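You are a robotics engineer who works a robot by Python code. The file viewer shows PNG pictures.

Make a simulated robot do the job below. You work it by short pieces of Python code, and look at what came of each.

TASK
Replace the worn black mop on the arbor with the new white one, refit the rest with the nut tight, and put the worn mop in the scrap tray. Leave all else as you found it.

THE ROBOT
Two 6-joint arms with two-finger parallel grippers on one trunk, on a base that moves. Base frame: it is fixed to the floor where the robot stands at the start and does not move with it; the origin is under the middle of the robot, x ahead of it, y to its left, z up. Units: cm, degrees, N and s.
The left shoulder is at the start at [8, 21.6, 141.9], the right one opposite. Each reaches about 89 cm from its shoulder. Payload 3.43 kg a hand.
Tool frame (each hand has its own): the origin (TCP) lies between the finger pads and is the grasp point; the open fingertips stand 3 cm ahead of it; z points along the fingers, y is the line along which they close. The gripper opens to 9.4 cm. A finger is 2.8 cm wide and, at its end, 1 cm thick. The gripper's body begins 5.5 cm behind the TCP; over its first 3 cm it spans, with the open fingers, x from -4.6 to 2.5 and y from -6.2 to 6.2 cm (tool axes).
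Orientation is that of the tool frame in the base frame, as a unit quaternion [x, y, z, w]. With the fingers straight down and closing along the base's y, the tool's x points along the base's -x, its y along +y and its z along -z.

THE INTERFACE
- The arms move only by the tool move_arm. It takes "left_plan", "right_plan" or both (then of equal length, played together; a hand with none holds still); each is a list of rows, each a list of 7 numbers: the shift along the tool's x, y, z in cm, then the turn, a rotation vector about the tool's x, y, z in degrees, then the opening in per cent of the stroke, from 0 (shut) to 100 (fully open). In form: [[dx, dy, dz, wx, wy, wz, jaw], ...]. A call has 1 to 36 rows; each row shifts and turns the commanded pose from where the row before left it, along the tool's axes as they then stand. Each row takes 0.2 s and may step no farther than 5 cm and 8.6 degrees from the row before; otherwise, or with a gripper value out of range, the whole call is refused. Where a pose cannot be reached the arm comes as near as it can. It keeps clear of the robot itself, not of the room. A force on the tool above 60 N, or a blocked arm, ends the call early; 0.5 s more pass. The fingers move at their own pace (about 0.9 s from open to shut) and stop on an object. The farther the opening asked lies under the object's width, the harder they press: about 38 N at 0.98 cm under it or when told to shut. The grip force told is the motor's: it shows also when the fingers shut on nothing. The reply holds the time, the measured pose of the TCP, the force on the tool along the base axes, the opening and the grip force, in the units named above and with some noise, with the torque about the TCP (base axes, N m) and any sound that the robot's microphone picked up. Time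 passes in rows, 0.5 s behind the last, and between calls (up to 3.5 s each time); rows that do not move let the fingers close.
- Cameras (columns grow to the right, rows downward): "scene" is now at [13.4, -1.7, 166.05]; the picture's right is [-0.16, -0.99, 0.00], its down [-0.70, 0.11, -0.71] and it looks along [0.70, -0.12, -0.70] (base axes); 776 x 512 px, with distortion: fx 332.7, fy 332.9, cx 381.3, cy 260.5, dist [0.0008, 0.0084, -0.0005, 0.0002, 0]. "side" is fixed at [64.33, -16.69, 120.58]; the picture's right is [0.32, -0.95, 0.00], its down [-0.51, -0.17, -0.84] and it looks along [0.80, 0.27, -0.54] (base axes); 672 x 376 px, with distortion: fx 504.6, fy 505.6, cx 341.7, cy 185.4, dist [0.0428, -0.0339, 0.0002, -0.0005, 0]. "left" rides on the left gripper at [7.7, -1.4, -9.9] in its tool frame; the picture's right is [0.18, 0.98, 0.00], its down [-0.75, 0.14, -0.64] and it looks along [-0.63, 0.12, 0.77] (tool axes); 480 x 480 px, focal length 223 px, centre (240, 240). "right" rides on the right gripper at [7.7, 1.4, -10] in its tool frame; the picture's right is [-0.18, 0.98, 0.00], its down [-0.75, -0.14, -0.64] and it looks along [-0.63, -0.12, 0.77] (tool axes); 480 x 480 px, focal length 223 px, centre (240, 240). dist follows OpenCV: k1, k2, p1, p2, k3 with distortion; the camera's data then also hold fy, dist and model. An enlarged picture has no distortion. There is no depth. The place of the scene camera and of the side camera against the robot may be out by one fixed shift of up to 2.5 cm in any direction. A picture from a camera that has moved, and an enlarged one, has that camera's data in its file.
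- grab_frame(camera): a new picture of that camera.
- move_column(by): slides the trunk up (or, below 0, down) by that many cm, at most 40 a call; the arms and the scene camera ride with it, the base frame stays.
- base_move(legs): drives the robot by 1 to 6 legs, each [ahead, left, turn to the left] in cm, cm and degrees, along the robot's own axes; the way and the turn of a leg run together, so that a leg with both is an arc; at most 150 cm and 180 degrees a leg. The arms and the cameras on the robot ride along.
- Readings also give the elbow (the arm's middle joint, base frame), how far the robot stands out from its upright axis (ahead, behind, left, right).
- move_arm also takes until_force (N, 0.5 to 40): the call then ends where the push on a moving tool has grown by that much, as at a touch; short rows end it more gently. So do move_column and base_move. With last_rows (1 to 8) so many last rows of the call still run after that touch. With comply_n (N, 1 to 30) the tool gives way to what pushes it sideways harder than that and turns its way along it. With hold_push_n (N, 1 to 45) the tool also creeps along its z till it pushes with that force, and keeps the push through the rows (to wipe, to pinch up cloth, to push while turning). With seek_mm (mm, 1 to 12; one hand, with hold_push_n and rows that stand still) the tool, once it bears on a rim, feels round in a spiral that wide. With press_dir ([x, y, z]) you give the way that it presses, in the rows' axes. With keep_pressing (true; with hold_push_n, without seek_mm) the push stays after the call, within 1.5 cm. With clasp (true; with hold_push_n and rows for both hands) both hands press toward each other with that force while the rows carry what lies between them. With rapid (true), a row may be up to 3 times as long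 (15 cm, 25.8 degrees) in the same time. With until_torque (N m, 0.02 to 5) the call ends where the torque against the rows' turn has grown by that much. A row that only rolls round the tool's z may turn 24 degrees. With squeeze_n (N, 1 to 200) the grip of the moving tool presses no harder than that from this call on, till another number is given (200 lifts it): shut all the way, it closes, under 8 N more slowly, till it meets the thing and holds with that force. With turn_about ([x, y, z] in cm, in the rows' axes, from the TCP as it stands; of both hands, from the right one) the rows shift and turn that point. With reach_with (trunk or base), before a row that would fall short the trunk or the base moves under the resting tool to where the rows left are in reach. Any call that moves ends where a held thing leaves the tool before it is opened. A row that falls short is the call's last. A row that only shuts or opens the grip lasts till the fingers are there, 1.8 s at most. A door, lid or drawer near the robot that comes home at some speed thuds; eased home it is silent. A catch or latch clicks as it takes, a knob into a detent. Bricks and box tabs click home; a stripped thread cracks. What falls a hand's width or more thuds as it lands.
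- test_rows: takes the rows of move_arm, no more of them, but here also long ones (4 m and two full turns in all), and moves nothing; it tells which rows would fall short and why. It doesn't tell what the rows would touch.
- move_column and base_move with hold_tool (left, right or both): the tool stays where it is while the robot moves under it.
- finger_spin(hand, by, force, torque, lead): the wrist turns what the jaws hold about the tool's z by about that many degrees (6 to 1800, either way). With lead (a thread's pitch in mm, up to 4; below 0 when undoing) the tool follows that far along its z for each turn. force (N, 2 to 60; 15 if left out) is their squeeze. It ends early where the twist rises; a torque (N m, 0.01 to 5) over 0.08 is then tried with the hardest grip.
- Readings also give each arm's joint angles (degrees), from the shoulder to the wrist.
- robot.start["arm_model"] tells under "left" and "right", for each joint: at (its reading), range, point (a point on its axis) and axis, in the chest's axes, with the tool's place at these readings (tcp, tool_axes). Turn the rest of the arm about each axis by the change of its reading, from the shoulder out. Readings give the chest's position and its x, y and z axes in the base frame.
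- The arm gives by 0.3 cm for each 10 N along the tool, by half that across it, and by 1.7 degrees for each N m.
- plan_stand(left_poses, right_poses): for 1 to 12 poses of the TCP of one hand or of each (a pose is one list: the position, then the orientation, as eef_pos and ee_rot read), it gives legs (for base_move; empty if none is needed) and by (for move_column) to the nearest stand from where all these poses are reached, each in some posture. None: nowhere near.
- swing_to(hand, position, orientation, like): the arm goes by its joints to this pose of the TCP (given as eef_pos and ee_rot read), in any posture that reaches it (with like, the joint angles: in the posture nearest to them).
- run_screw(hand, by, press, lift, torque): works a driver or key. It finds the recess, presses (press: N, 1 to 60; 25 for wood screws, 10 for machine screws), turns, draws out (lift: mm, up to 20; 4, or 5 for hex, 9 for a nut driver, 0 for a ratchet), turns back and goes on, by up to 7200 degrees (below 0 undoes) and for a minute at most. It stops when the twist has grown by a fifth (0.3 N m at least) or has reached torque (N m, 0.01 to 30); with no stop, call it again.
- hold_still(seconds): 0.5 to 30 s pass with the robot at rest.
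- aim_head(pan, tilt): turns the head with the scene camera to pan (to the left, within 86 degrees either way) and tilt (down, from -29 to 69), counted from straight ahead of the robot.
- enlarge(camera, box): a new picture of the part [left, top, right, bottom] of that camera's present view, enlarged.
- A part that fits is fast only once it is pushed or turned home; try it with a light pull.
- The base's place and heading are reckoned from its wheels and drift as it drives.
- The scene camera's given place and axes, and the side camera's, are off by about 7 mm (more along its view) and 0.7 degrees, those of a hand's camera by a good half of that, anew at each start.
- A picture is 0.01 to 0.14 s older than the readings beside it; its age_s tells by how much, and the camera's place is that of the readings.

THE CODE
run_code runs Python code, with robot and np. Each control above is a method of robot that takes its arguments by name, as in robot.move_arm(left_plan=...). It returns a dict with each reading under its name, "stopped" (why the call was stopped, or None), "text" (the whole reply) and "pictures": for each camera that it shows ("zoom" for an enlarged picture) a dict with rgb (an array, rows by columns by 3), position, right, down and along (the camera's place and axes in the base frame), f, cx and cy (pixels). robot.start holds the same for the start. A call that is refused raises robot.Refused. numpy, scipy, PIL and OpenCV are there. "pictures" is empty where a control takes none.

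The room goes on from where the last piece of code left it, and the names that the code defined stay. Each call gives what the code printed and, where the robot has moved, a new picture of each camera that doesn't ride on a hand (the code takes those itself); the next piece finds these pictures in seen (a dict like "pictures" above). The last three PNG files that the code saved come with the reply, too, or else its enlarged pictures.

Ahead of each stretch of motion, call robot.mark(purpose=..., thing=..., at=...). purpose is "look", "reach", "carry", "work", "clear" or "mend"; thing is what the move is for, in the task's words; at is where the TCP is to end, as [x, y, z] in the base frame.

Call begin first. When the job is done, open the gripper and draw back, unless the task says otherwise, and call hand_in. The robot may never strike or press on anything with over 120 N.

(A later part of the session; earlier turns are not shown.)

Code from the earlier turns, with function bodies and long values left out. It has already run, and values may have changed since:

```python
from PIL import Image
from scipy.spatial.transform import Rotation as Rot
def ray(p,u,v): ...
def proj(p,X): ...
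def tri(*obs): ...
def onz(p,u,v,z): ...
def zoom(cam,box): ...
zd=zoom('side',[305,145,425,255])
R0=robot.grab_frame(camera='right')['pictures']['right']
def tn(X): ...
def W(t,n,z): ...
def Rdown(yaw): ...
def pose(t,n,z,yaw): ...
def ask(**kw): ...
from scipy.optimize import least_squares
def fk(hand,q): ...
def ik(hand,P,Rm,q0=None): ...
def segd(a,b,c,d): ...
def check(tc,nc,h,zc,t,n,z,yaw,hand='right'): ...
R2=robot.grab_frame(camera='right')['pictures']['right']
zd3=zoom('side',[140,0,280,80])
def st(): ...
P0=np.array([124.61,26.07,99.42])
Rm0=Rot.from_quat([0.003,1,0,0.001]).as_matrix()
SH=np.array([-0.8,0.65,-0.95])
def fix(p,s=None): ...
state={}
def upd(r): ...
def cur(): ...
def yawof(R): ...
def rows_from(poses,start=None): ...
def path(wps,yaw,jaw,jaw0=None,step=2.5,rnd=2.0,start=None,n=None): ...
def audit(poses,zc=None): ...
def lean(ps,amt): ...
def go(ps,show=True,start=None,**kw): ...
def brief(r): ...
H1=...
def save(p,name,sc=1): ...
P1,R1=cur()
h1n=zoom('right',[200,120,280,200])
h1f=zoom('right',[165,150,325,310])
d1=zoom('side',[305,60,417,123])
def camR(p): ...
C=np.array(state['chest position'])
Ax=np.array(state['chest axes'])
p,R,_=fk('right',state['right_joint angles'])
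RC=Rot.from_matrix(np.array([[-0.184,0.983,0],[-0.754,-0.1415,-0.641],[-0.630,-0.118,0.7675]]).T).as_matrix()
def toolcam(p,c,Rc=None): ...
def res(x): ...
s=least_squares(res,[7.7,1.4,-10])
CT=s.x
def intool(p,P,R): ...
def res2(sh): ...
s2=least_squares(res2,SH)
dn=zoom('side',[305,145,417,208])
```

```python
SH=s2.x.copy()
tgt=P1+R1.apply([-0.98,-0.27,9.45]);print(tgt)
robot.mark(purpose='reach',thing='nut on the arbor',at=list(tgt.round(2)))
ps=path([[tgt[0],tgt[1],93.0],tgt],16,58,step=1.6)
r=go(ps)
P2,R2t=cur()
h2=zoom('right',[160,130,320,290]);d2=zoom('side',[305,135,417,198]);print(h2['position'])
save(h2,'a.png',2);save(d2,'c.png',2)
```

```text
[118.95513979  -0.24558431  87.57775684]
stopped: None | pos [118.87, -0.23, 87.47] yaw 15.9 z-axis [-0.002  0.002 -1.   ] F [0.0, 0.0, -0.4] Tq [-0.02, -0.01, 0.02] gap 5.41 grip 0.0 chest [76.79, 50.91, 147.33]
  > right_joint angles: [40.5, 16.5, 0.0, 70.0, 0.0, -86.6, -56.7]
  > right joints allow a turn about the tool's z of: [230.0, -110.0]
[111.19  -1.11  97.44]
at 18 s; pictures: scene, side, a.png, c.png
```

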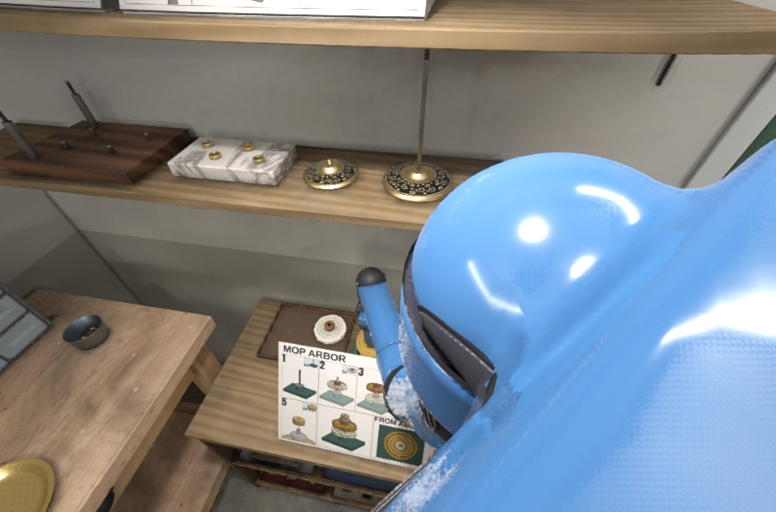

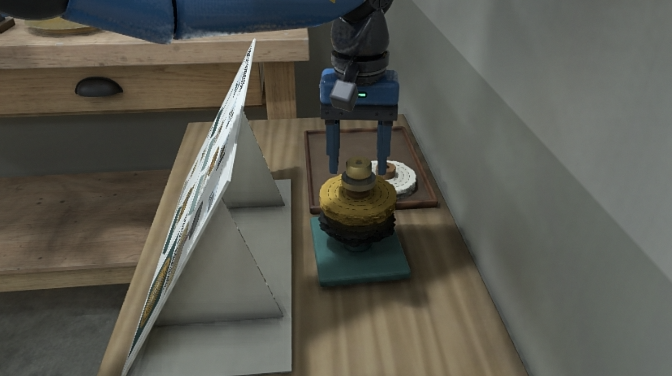

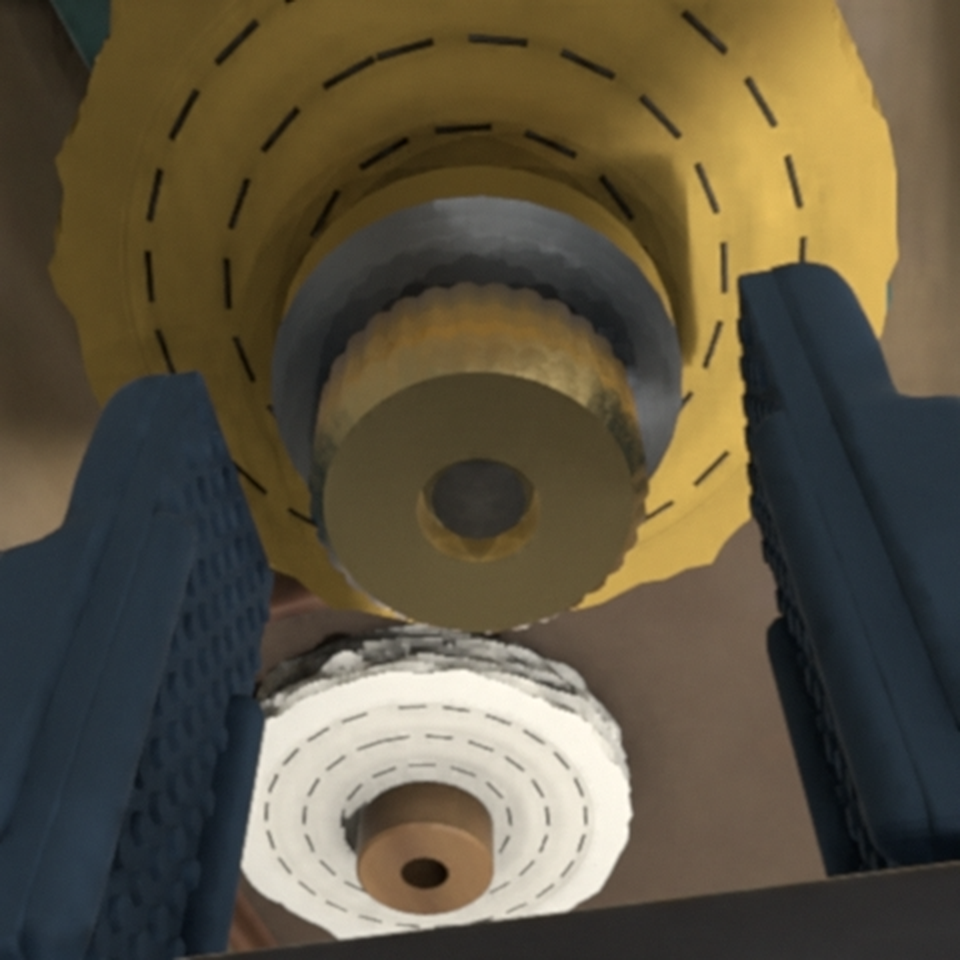

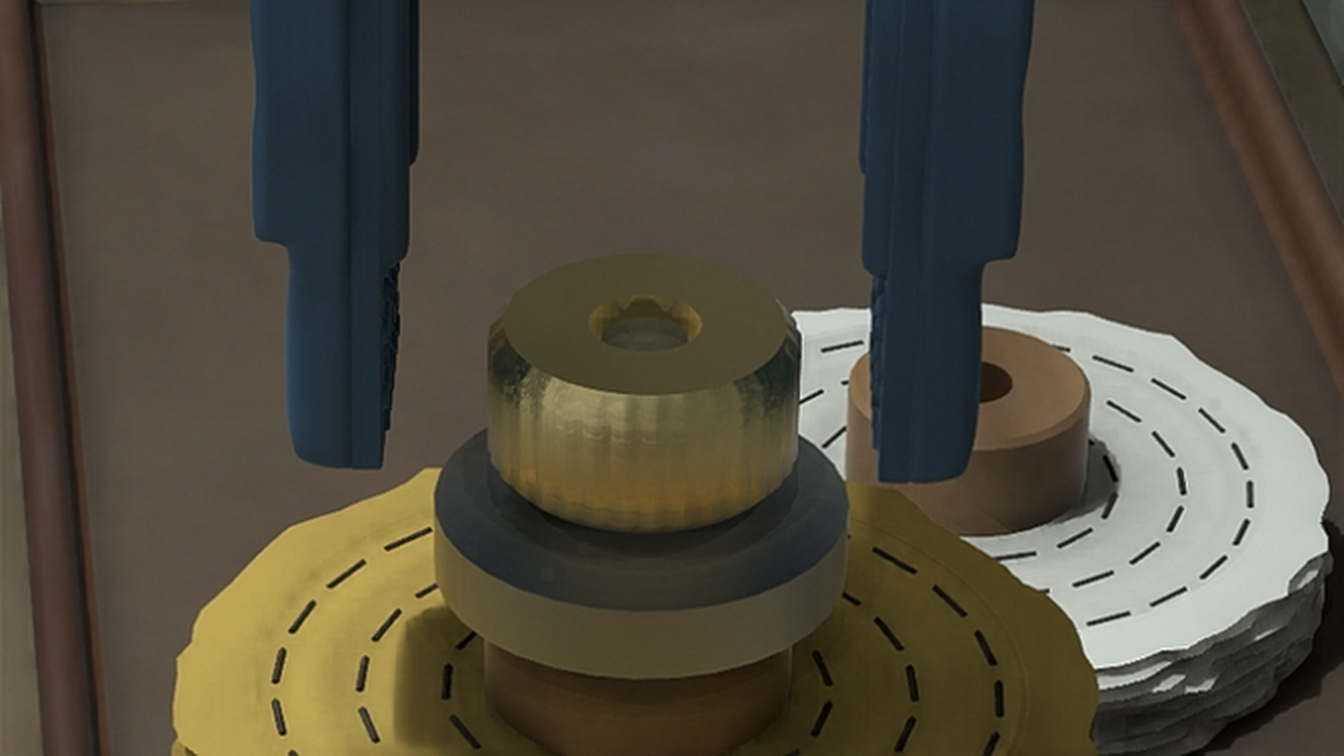

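```python
def sidecal(d,P,R,gap,l,rr,sc=2):
    def f(sh):
        q=intool(fix(d,sh),P,R)
        return list(proj(q,[1.25,gap/2,3])[0]-np.array(l)/sc)+list(proj(q,[1.25,-gap/2,3])[0]-np.array(rr)/sc)+list((sh-SH)*3.0)
    s=least_squares(f,SH);return s.x,s.fun[:4].round(1)
sh2,e=sidecal(d2,P2,R2t,5.41,(382,468),(881,481));print(sh2,e)
q2=intool(fix(d2,sh2),P2,R2t)
X,e=tri((toolcam(h2,CT),479/2,511/2),(q2,646/2,323/2));print('nut top in tool',X,e,P2+R2t.apply(X))
Xw,e=tri((toolcam(h2,CT),425/2,873/2),(q2,970/2,381/2));print('white hub',Xw,e,P2+R2t.apply(Xw))
# hand-only triangulation
def handcam(p,P,R):
    q=toolcam(p,CT);q['position']=P+R.apply(CT)
    for k in('right','down','along'): q[k]=R.apply(q[k])
    return q
print('hand only nut',tri((handcam(h1n,P1,R1),472/2,582/2),(handcam(h2,P2,R2t),479/2,511/2)))
print('hand only white',tri((handcam(h1f,P1,R1),402/2,544/2),(handcam(h2,P2,R2t),425/2,873/2)))
# heights from front edges in the side view
AX=P2+R2t.apply(X);dS=fix(d2,sh2)
def frontz(p,u,v,rad,ax=None):
    ax=AX if ax is None else ax
    o,d=ray(p,u,v);h=np.linalg.norm(ax[:2]-o[:2])-rad;return round(o[2]+d[2]/np.linalg.norm(d[:2])*h,2)
for nm,v,rad in [('nut top front',394,1.55),('nut bottom',532,1.55),('washer top edge',609,2.3),('washer bottom',678,2.3),('hub bottom',764,1.72)]: print(nm,frontz(dS,643/2,v/2,rad))
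print('white hub bottom',frontz(dS,968/2,534/2,1.72,P2+R2t.apply(Xw)))
dl=zoom('side',[300,180,424,290]);save(dl,'c.png',2)
```

```text
[-0.60387921  0.13697079 -1.40011873] [ 0.7 -0.1 -0.7  0.2]
nut top in tool [-0.22 -0.1   1.95] [0.01, 0.01] [119.10455723  -0.26269748  85.51940681]
white hub [-17.42  -4.66  12.73] [0.03, 0.03] [1.36871539e+02 7.33056230e-02 7.46998200e+01]
hand only nut (array([119.34,  -0.23,  85.16]), [0.0, 0.0])
hand only white (array([1.3833e+02, 9.0000e-02, 7.3440e+01]), [0.02, 0.02])
nut top front 85.54
nut bottom 83.78
washer top edge 83.26
washer bottom 82.36
hub bottom 80.82
white hub bottom 73.17
at 18 s; pictures: c.png
```

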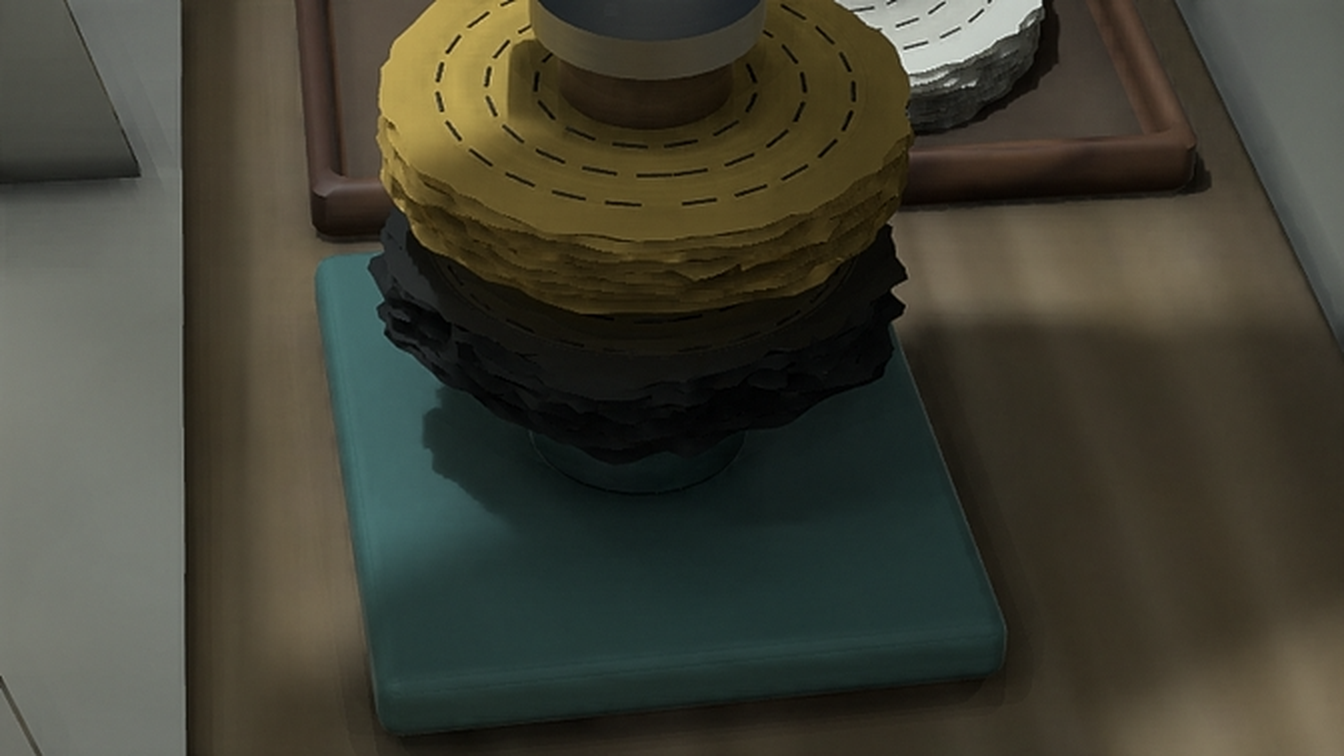

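```python
def hcam(p,c,w):  return toolcam(p,c,Rot.from_rotvec(np.radians(w)).as_matrix()@RC)
def scam(p,sh,w):
    q=fix(p,sh);Rw=Rot.from_rotvec(np.radians(w))
    for k in('right','down','along'): q[k]=Rw.apply(p[k])
    return q
POS=[(P0,Rot.from_matrix(Rm0)),(P1,R1),(P2,R2t)]
def unpack(x):
    return dict(c=x[0:3],wc=x[3:6],sh=x[6:9],ws=x[9:12],dl=x[12],w=x[13],nut=x[14:17],wh=x[17:20],rn=x[20],dp=x[21:30].reshape(3,3),dr=x[30:39].reshape(3,3),rh=x[39])
def width(cam,X,r):
    a=np.linspace(0,2*np.pi,180);u=proj(cam,np.array(X)+r*np.c_[np.cos(a),np.sin(a),0*a])[:,0];return u.max()-u.min()
def resB(x):
    m=unpack(x);o=[]
    Ps=[(P+m['dp'][i],Rot.from_rotvec(np.radians(m['dr'][i]))*R) for i,(P,R) in enumerate(POS)]
    def add(cam,X,uv,s): o.extend((proj(cam,X)[0]-np.array(uv))/s)
    w=m['w'];g=2.705+m['dl'];G=4.7+m['dl'];hc=lambda p:hcam(p,m['c'],m['wc']);sc=lambda p:scam(p,m['sh'],m['ws'])
    add(hc(h1f),[w,-g,3],(84,126.5),1);add(hc(h1f),[w,g,3],(354,79),1);add(hc(h1f),[-w,-g,3],(120,227),2.5)
    add(hc(R2),[w,-G,3],(161.5,197.5),1.5);add(hc(R2),[w,G,3],(317.5,171.5),1.5)
    Wd=lambda i,X:Ps[i][0]+Ps[i][1].apply(X);Tl=lambda i,X:Ps[i][1].inv().apply(X-Ps[i][0])
    add(sc(zd3),Wd(0,[w,G,3]),(126,234),2);add(sc(zd3),Wd(0,[-w,G,3]),(176,209),2);add(sc(zd3),Wd(0,[w,-G,3]),(398,266),2)
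    add(sc(d1),Wd(1,[w,g,3]),(179.5,313.5),1);add(sc(d1),Wd(1,[w,-g,3]),(451,320),1)
    add(sc(d2),Wd(2,[w,g,3]),(191,234),1);add(sc(d2),Wd(2,[w,-g,3]),(440.5,240.5),1)
    add(sc(d2),m['nut'],(323,161.5),1);add(sc(d2),m['wh'],(485,190.5),1)
    add(hc(h1n),Tl(1,m['nut']),(236,291),1);add(hc(h2),Tl(2,m['nut']),(239.5,255.5),1)
    add(hc(h1f),Tl(1,m['wh']),(201,272),1);add(hc(h2),Tl(2,m['wh']),(212.5,436.5),1)
    o.extend([width(sc(d2),m['nut'],m['rn'])-141.5,width(hc(h1n),Tl(1,m['nut']),m['rn'])-198,width(hc(h2),Tl(2,m['nut']),m['rn'])-155])
    o.extend([width(sc(d2),m['wh'],m['rh'])-121.5,width(hc(h1f),Tl(1,m['wh']),m['rh'])-56,width(hc(h2),Tl(2,m['wh']),m['rh'])-68.5])
    o.extend((m['c']-[7.7,1.4,-10])/0.45);o.extend(m['wc']/0.35);o.extend(m['sh']/1.5);o.extend(m['ws']/0.6);o.append(m['dl']/0.1)
    o.extend(m['dp'].ravel()/np.repeat([0.25,0.1,0.1],3));o.extend(m['dr'].ravel()/0.2)
    return np.array(o)
x0=np.r_[CT,0,0,0,SH,0,0,0,0,1.25,119.1,-.26,85.5,136.9,0.07,74.7,1.55,np.zeros(18),1.72]
sB=least_squares(resB,x0);M=unpack(sB.x)
for k,v in M.items(): print(k,np.round(v,2).tolist())
print(sB.fun.round(1))
Pc=P2+M['dp'][2];Rc_=Rot.from_rotvec(np.radians(M['dr'][2]))*R2t
print('nut in tool',Rc_.inv().apply(M['nut']-Pc).round(3))
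```

```text
c [7.36, 1.28, -9.64]
wc [-0.1, -0.12, -0.12]
sh [-2.29, -0.03, -0.08]
ws [-0.13, 0.19, -0.25]
dl 0.09
w 1.33
nut [119.09, -0.25, 85.58]
wh [138.09, 0.16, 73.9]
rn 1.6
dp [[0.06, -0.02, 0.02], [0.02, -0.01, -0.05], [-0.02, 0.02, 0.05]]
dr [[-0.05, 0.01, -0.0], [0.04, -0.04, 0.05], [0.01, 0.02, 0.01]]
rh 1.8
[ 0.2 -0.5 -0.2  0.4  0.   0.1  1.  -0.2 -0.2 -0.6  0.  -0.1 -0.2 -0.4
  0.2  0.5 -0.4  0.2  0.6 -0.4  0.4 -0.  -0.3 -0.  -0.4  0.2  0.2  0.
 -0.3  0.1 -0.   0.1  0.4  0.   0.1 -0.1 -0.6  0.2  0.4 -0.5  0.4  0.6
 -0.8 -0.3  0.8 -0.3 -0.3 -0.3 -1.5 -0.  -0.1 -0.2  0.3 -0.4  0.9  0.2
 -0.1  0.1  0.2 -0.1 -0.5 -0.2  0.2  0.5 -0.3  0.1 -0.   0.2 -0.2  0.2
  0.   0.1  0.1]
nut in tool [-0.218 -0.11   1.938]
at 18 s; pictures: none, as the robot has not moved
```

```python
CT=M['c'];RC=Rot.from_rotvec(np.radians(M['wc'])).as_matrix()@RC
def SC(p): return scam(p,M['sh'],M['ws'])
def mv(rows,**kw):
    r=upd(robot.move_arm(right_plan=rows,**kw));brief(r);return r
base0=zoom('side',[300,180,424,290])
robot.mark(purpose='reach',thing='nut on the arbor',at=[119.09,-0.25,87.15])
r=mv([[-0.22,-0.11,0.33,0,0,0,48],[0,0,0,0,0,0,0],[0,0,0,0,0,0,0],[0,0,0,0,0,0,0]])
hg_nut=zoom('right',[160,130,320,290]);save(hg_nut,'a.png',2)
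robot.mark(purpose='work',thing='nut on the arbor',at=[119.09,-0.25,87.15])
r=mv([[0,0,0,0,0,-2,0]]*3+[[0,0,0,0,0,-3,0]]*4,until_torque=0.3)
b1=zoom('side',[300,180,424,290]);save(zoom('side',[305,135,417,198]),'b.png',2)
Image.fromarray(np.vstack([base0['rgb'],b1['rgb']])).save('c.png')
```

```text
stopped: None | pos [119.23, -0.3, 87.16] yaw 16.3 z-axis [-0.002 -0.002 -1.   ] F [0.6, -2.7, 1.3] Tq [-0.07, -0.01, 0.01] gap 3.5 grip 38.3 chest [76.78, 50.87, 147.33]
  > right_mean force: [0.8, -2.75, 1.06]
  > right_joint angles: [40.3, 16.9, 0.0, 68.9, -0.1, -85.7, -56.9]
  > right joints allow a turn about the tool's z of: [220.0, -110.0]
stopped: stopped in row 7 (right hand): the torque grew by the amount asked; the commanded pose is now the measured one | pos [119.2, -0.29, 87.16] yaw 27.3 z-axis [ 0.003 -0.005 -1.   ] F [-0.6, -0.5, 1.5] Tq [0.03, 0.0, 0.33] gap 3.37 grip 38.3 chest [76.75, 50.91, 147.33]
  > right_joint angles: [40.3, 16.8, 0.0, 69.0, -0.2, -85.5, -67.9]
  > right joints allow a turn about the tool's z of: [240.0, -100.0]
  > stopped in row 7 (right hand): the torque grew by the amount asked; the commanded pose is now the measured one
at 21 s; pictures: scene, side, a.png, b.png, c.png
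```

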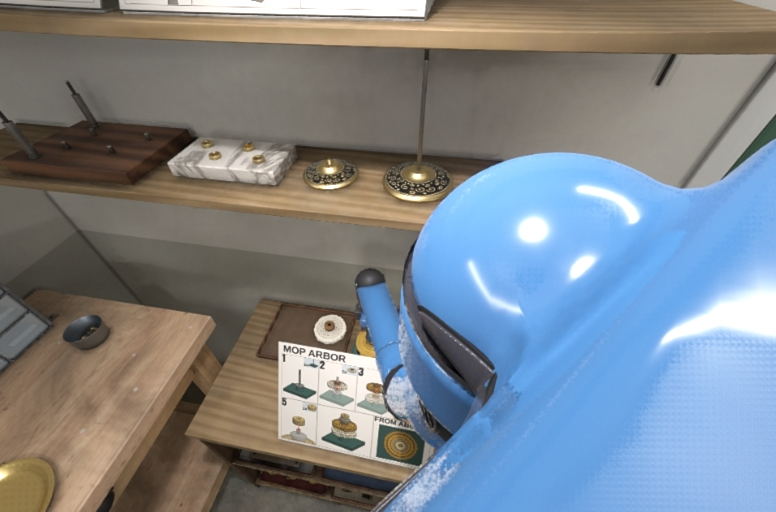

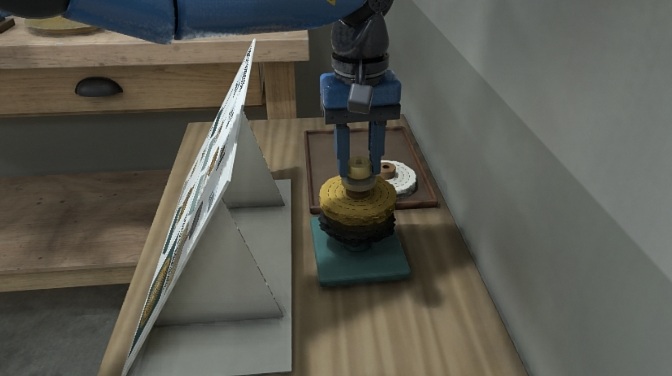

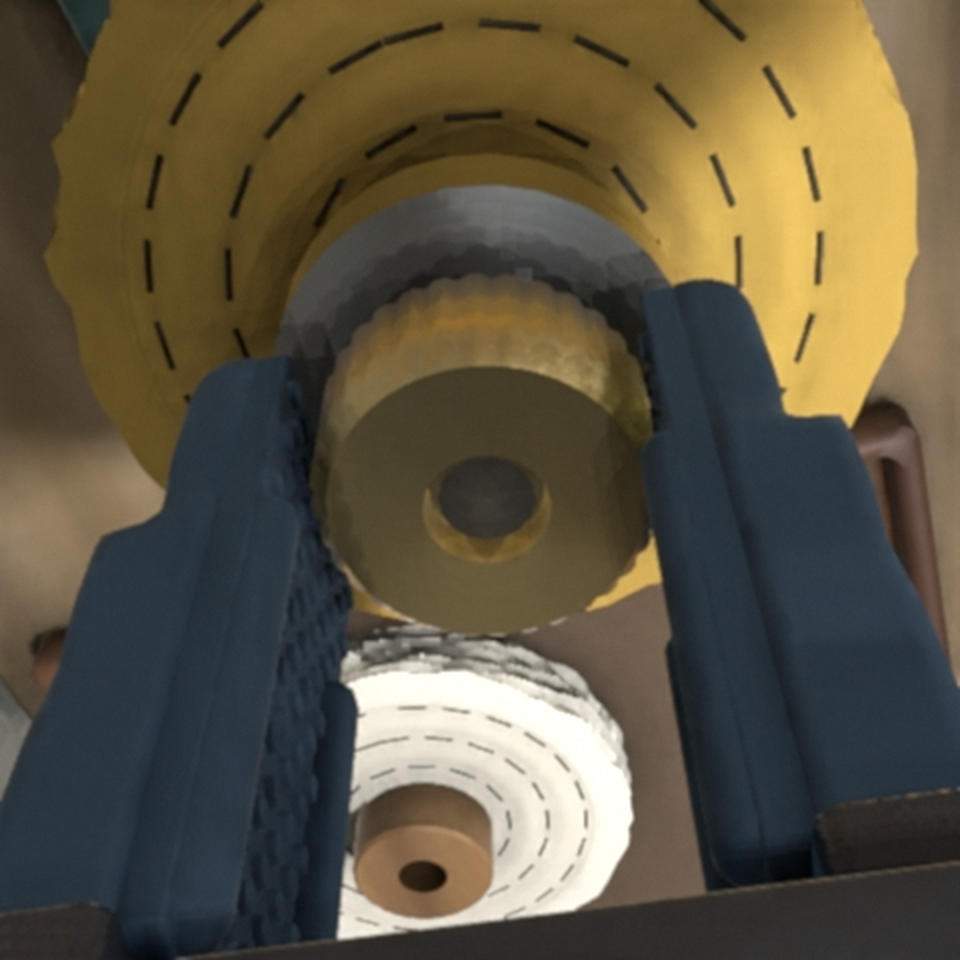

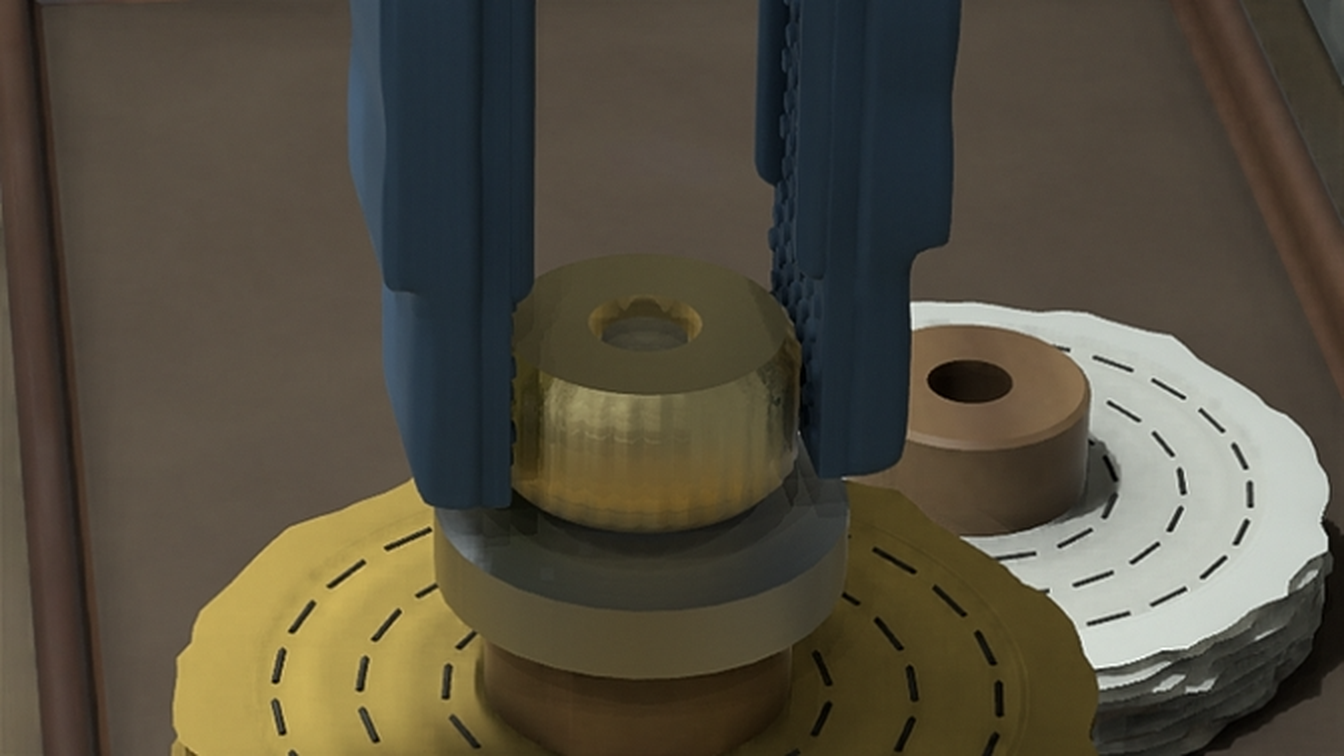

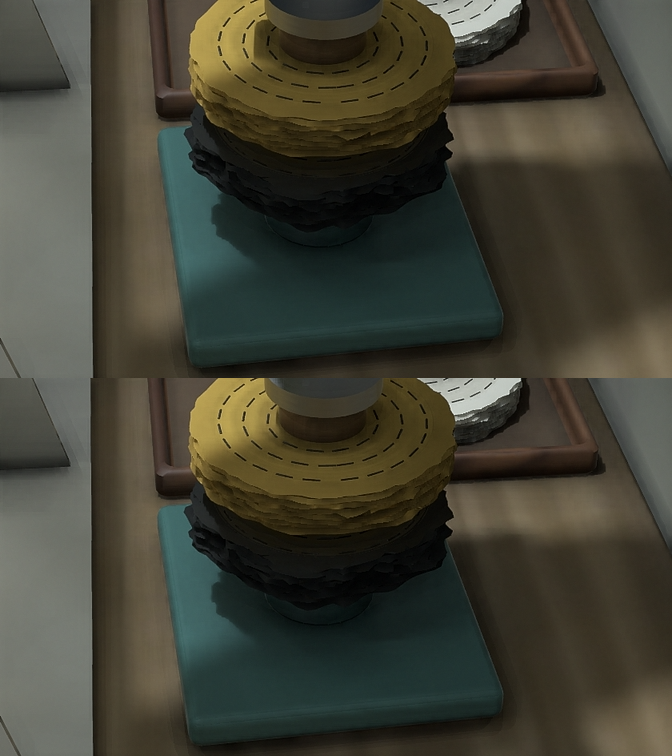

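```python
hg2=zoom('right',[200,175,280,255]);save(hg2,'a.png',2)
d3=zoom('side',[305,135,417,198])
A_=d2['rgb'][115:275,235:410];B_=d3['rgb'][115:275,235:410]
Image.fromarray(np.hstack([A_,B_])).resize((1750,800),Image.LANCZOS).save('c.png')
```

```text
at 21 s; pictures: a.png, c.png
```

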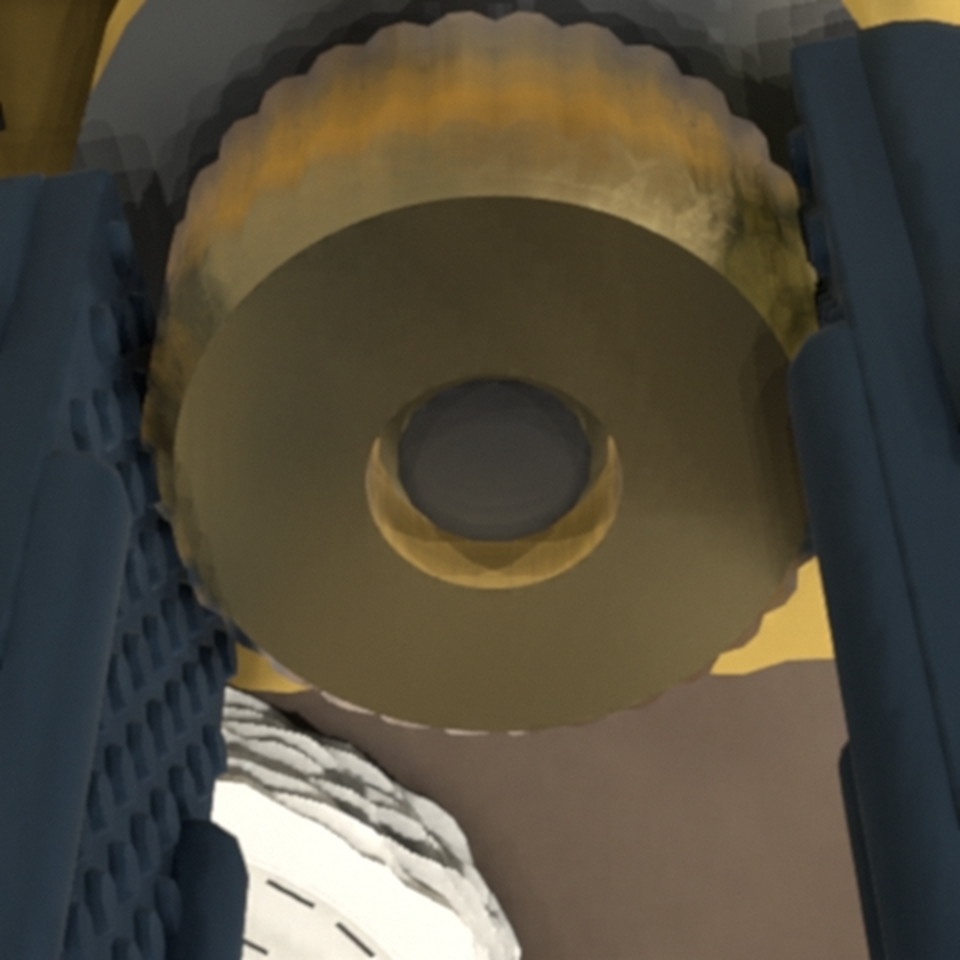

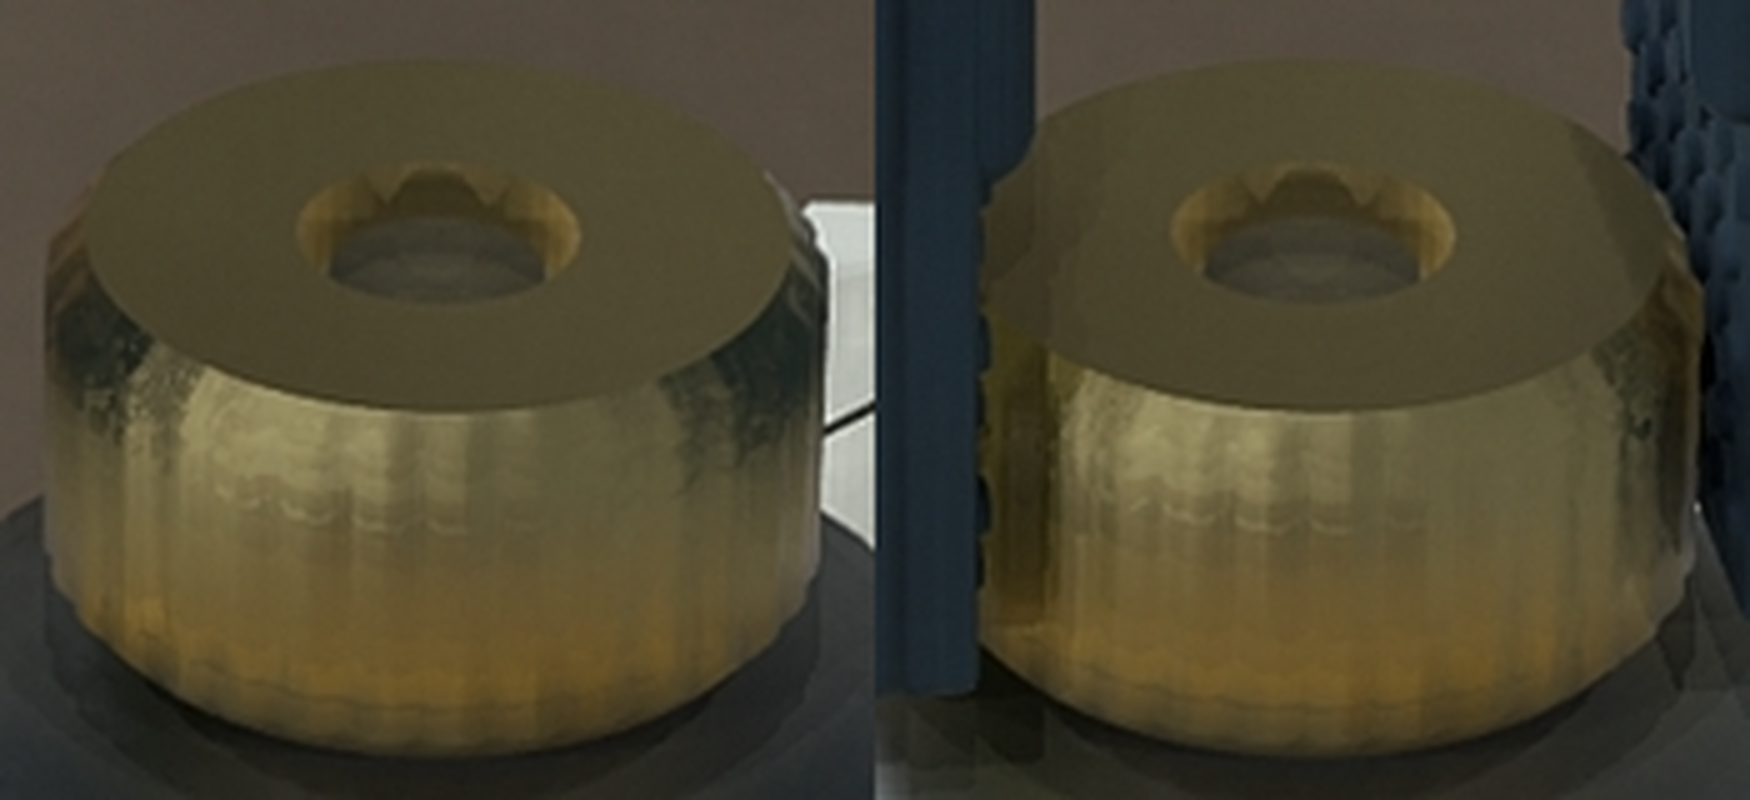

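```python
robot.mark(purpose='work',thing='nut on the arbor',at=[119.15,-0.28,87.4])
r=upd(robot.finger_spin(hand='right',by=-360,force=20,torque=0.6,lead=-2));brief(r)
d4=zoom('side',[305,135,417,198]);save(d4,'b.png',2)
save(zoom('right',[160,130,320,290]),'a.png',2)
```

```text
stopped: None | pos [119.13, -0.37, 87.22] yaw 27.9 z-axis [ 0.009 -0.004 -1.   ] F [0.3, -0.2, 0.7] Tq [-0.03, 0.0, 0.02] gap 5.2 grip 0.0 chest [76.79, 50.91, 147.33]
  > right_mean force: [-0.29, 0.02, 0.18]
  > right_joint angles: [40.4, 16.6, 0.0, 69.5, 0.2, -85.6, -68.8]
  > fingers rolled: -360.0
  > strokes: 4
at 61 s; pictures: scene, side, b.png, a.png
```

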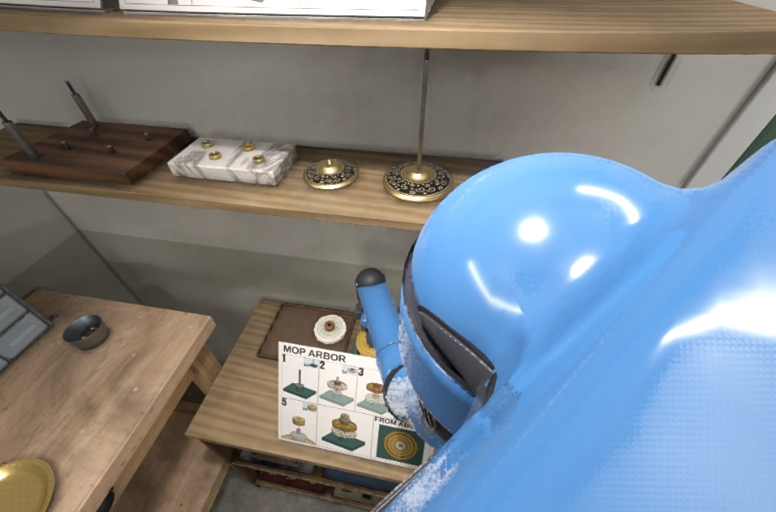

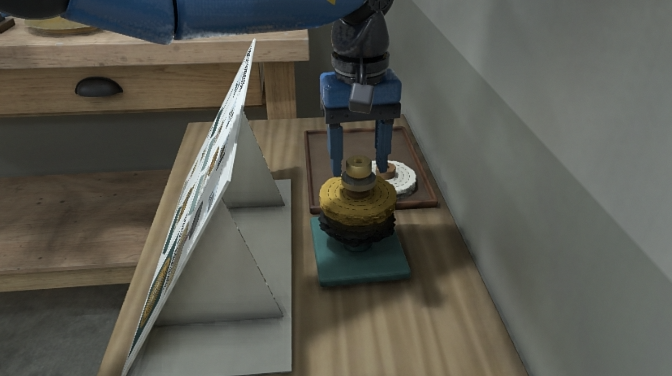

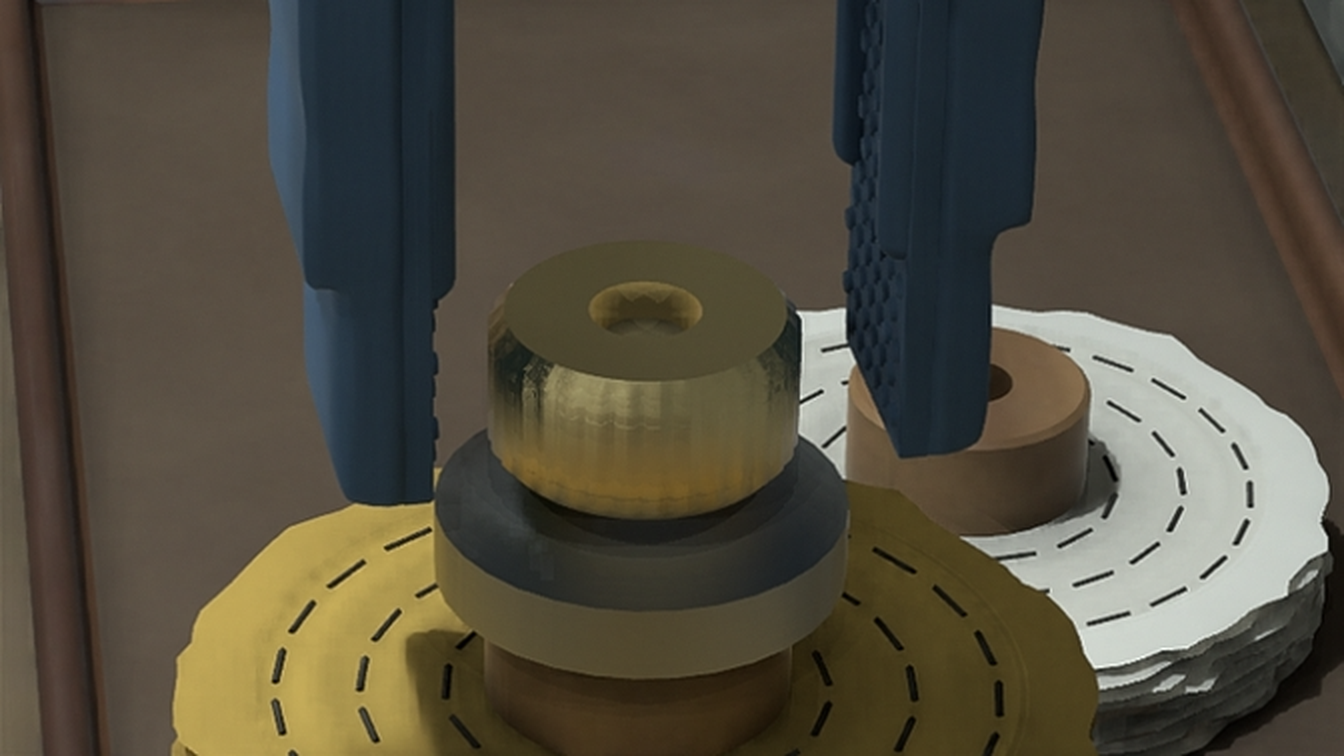

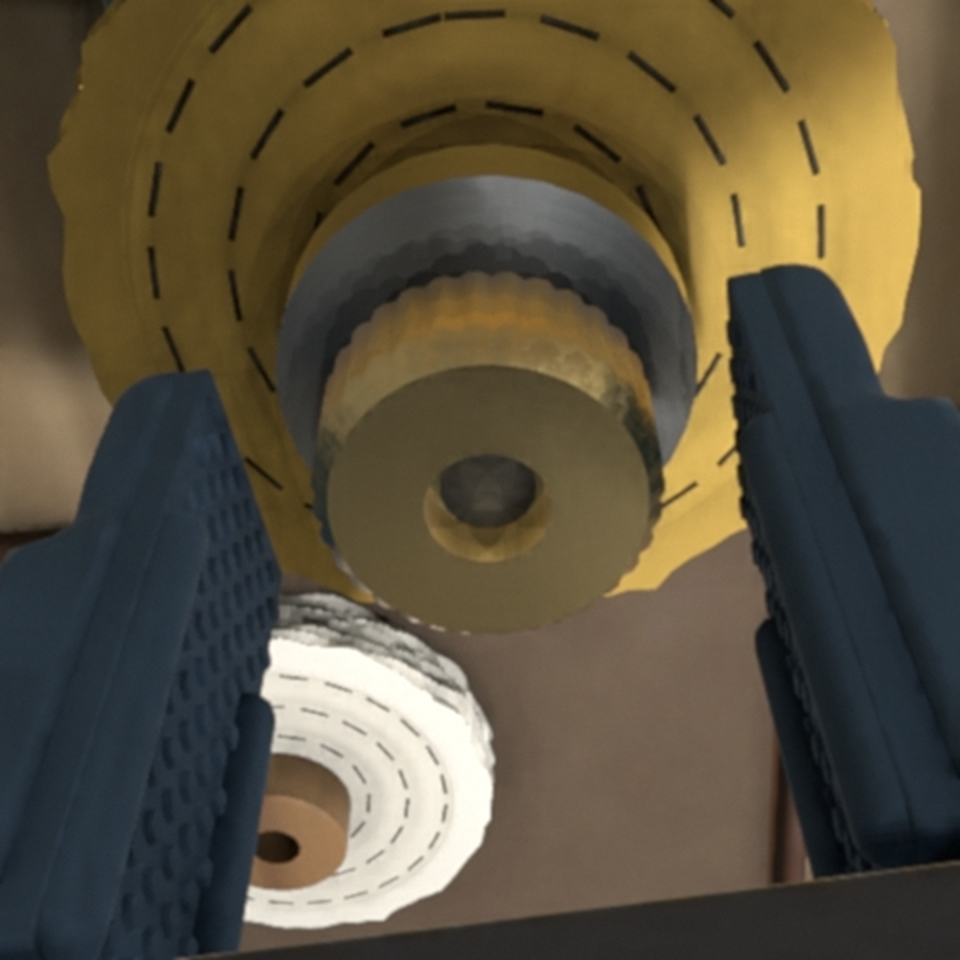

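```python
import datetime;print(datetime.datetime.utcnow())
robot.mark(purpose='work',thing='nut on the arbor',at=[119.15,-0.3,88.2])
r=upd(robot.finger_spin(hand='right',by=-1800,force=15,lead=-1.75));brief(r)
d5=zoom('side',[305,135,417,198]);save(d5,'b.png',2)
h5=zoom('right',[160,130,320,290]);save(h5,'a.png',2);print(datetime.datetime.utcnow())
```

```text
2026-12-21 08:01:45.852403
stopped: None | pos [119.13, -0.22, 87.85] yaw 108.6 z-axis [ 0.     0.007 -1.   ] F [0.0, 0.3, 0.3] Tq [0.01, 0.0, 0.02] gap 5.2 grip 0.1 chest [76.79, 50.91, 147.33]
  > right_mean force: [-0.05, -0.08, 0.05]
  > right_joint angles: [40.6, 17.0, 0.0, 69.9, 0.4, -87.1, -149.5]
  > fingers rolled: -980.0
  > strokes: 6
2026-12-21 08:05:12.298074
at 135 s; pictures: scene, side, b.png, a.png
```

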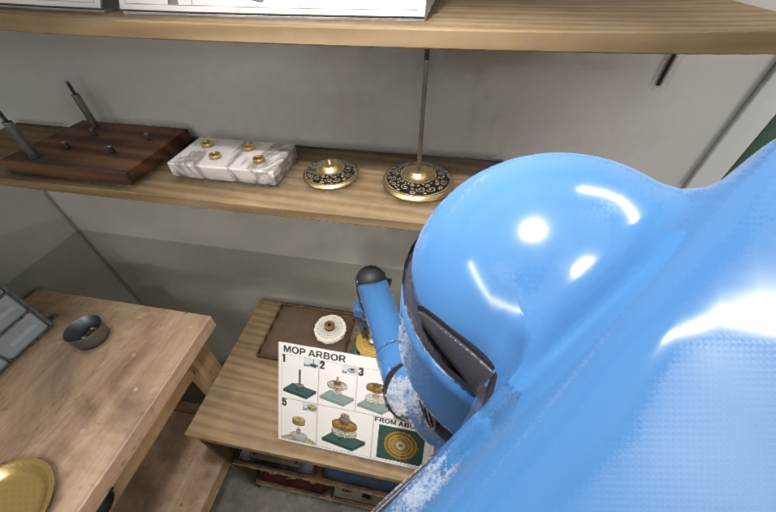

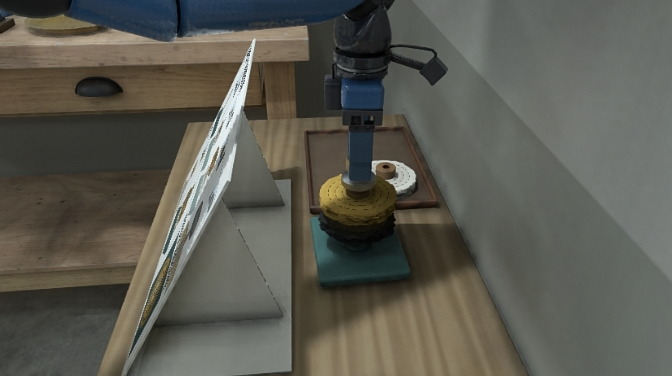

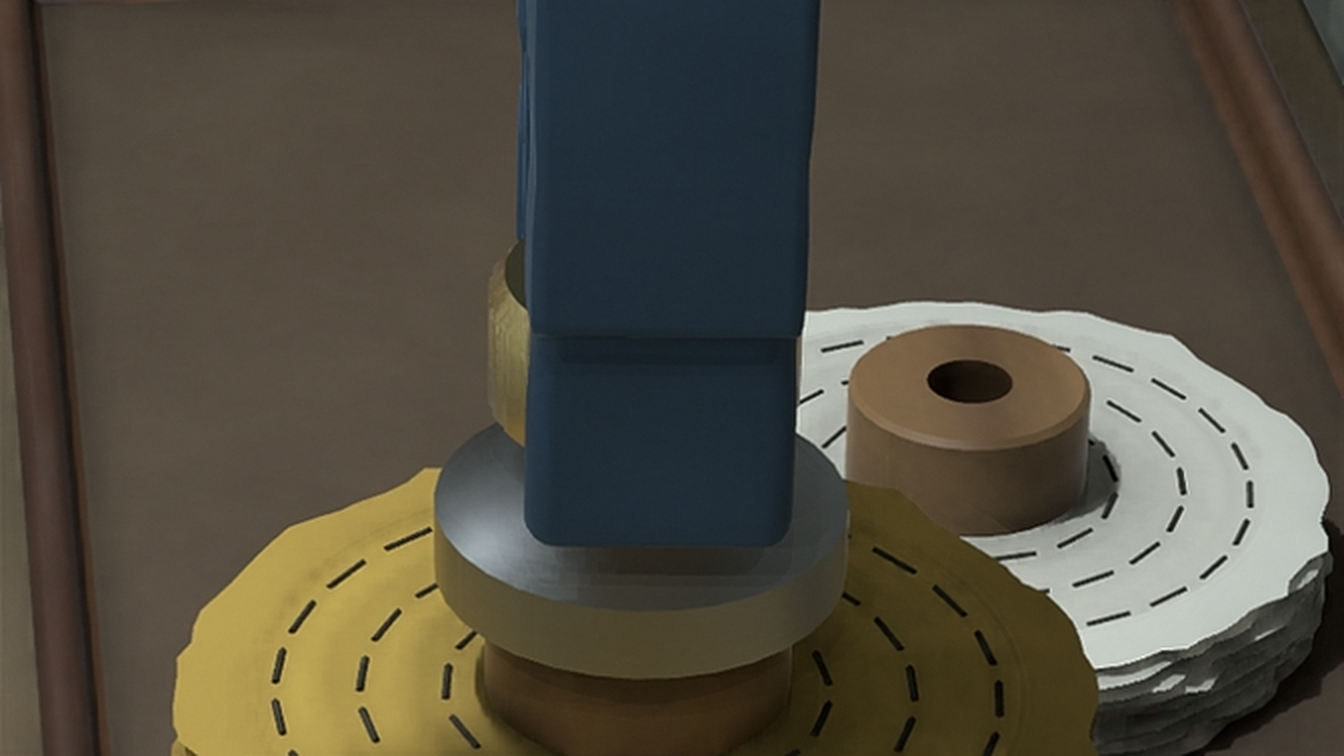

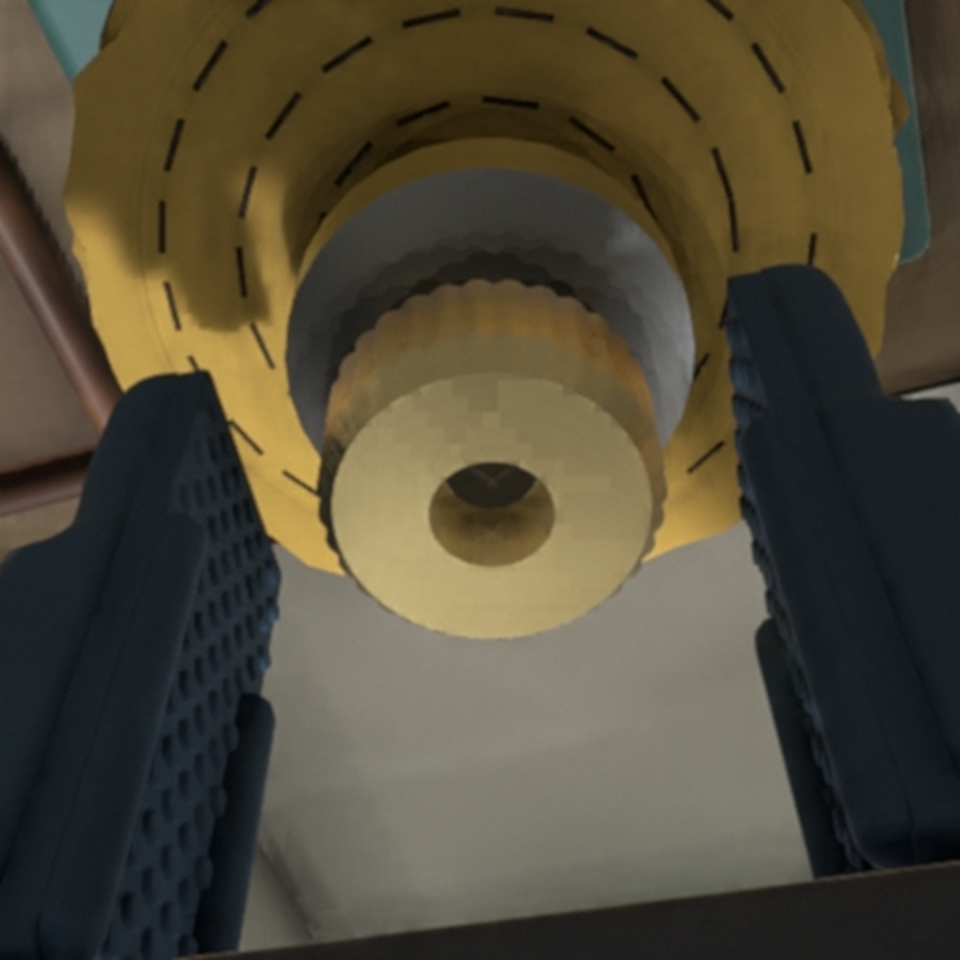

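```python
print(r['text'])
robot.mark(purpose='work',thing='nut on the arbor',at=[119.15,-0.3,88.5])
r=upd(robot.finger_spin(hand='right',by=-1800,force=15,lead=-1.75));brief(r)
d6=zoom('side',[305,125,417,188]);save(d6,'b.png',2)
h6=zoom('right',[160,130,320,290]); save(h6,'a.png',2)
```

```text
time: 135.0
left_eef_pos: [127.15, 67.94, 100.8]
left_ee_rot: [0.003, 1.0, 0.0, 0.0]
left_force: [-0.6, -0.1, 0.1]
left_mean force: [-0.03, 0.0, -0.05]
left_ft_torque: [-0.02, 0.01, 0.01]
left_finger_gap: 9.4
left_gripper_force: 0.0
left_joint angles: [-5.7, 12.8, 0.0, 99.3, 0.0, -112.1, 5.7]
left_elbow: [96.36, 71.36, 112.97]
right_eef_pos: [119.13, -0.22, 87.85]
right_ee_rot: [0.812, -0.584, -0.002, -0.003]
right_force: [0.0, 0.3, 0.3]
right_mean force: [-0.05, -0.08, 0.05]
right_ft_torque: [0.01, 0.0, 0.02]
right_finger_gap: 5.2
right_gripper_force: 0.1
right_joint angles: [40.6, 17.0, 0.0, 69.9, 0.4, -87.1, -149.5]
right_elbow: [95.43, 20.12, 113.76]
trunk travel left (down, up): [-80.5, 3.5]
robot x, y, heading: [77.08, 50.95, -0.3]
stands out: [54.9, 39.2, 32.3, 61.4]
chest position: [76.79, 50.91, 147.33]
chest axes: [[1.0, -0.0063, -0.0003], [0.0063, 1.0, 0.0001], [0.0003, -0.0001, 1.0]]
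head pan, tilt: [-55.0, 45.0]
fingers rolled: -980.0
strokes: 6
stopped: it has come off its thread and is still held | pos [119.14, -0.36, 88.17] yaw 108.4 z-axis [-0.007  0.01  -1.   ] F [-1.0, 0.5, -1.0] Tq [-0.03, 0.02, 0.04] gap 3.4 grip 14.1 chest [76.79, 50.9, 147.33]
  > right_joint angles: [40.4, 17.1, 0.0, 70.7, 0.2, -88.4, -149.1]
  > fingers rolled: -180.0
  > strokes: 2
  > stopped: it has come off its thread and is still held
at 153 s; pictures: scene, side, b.png, a.png
```

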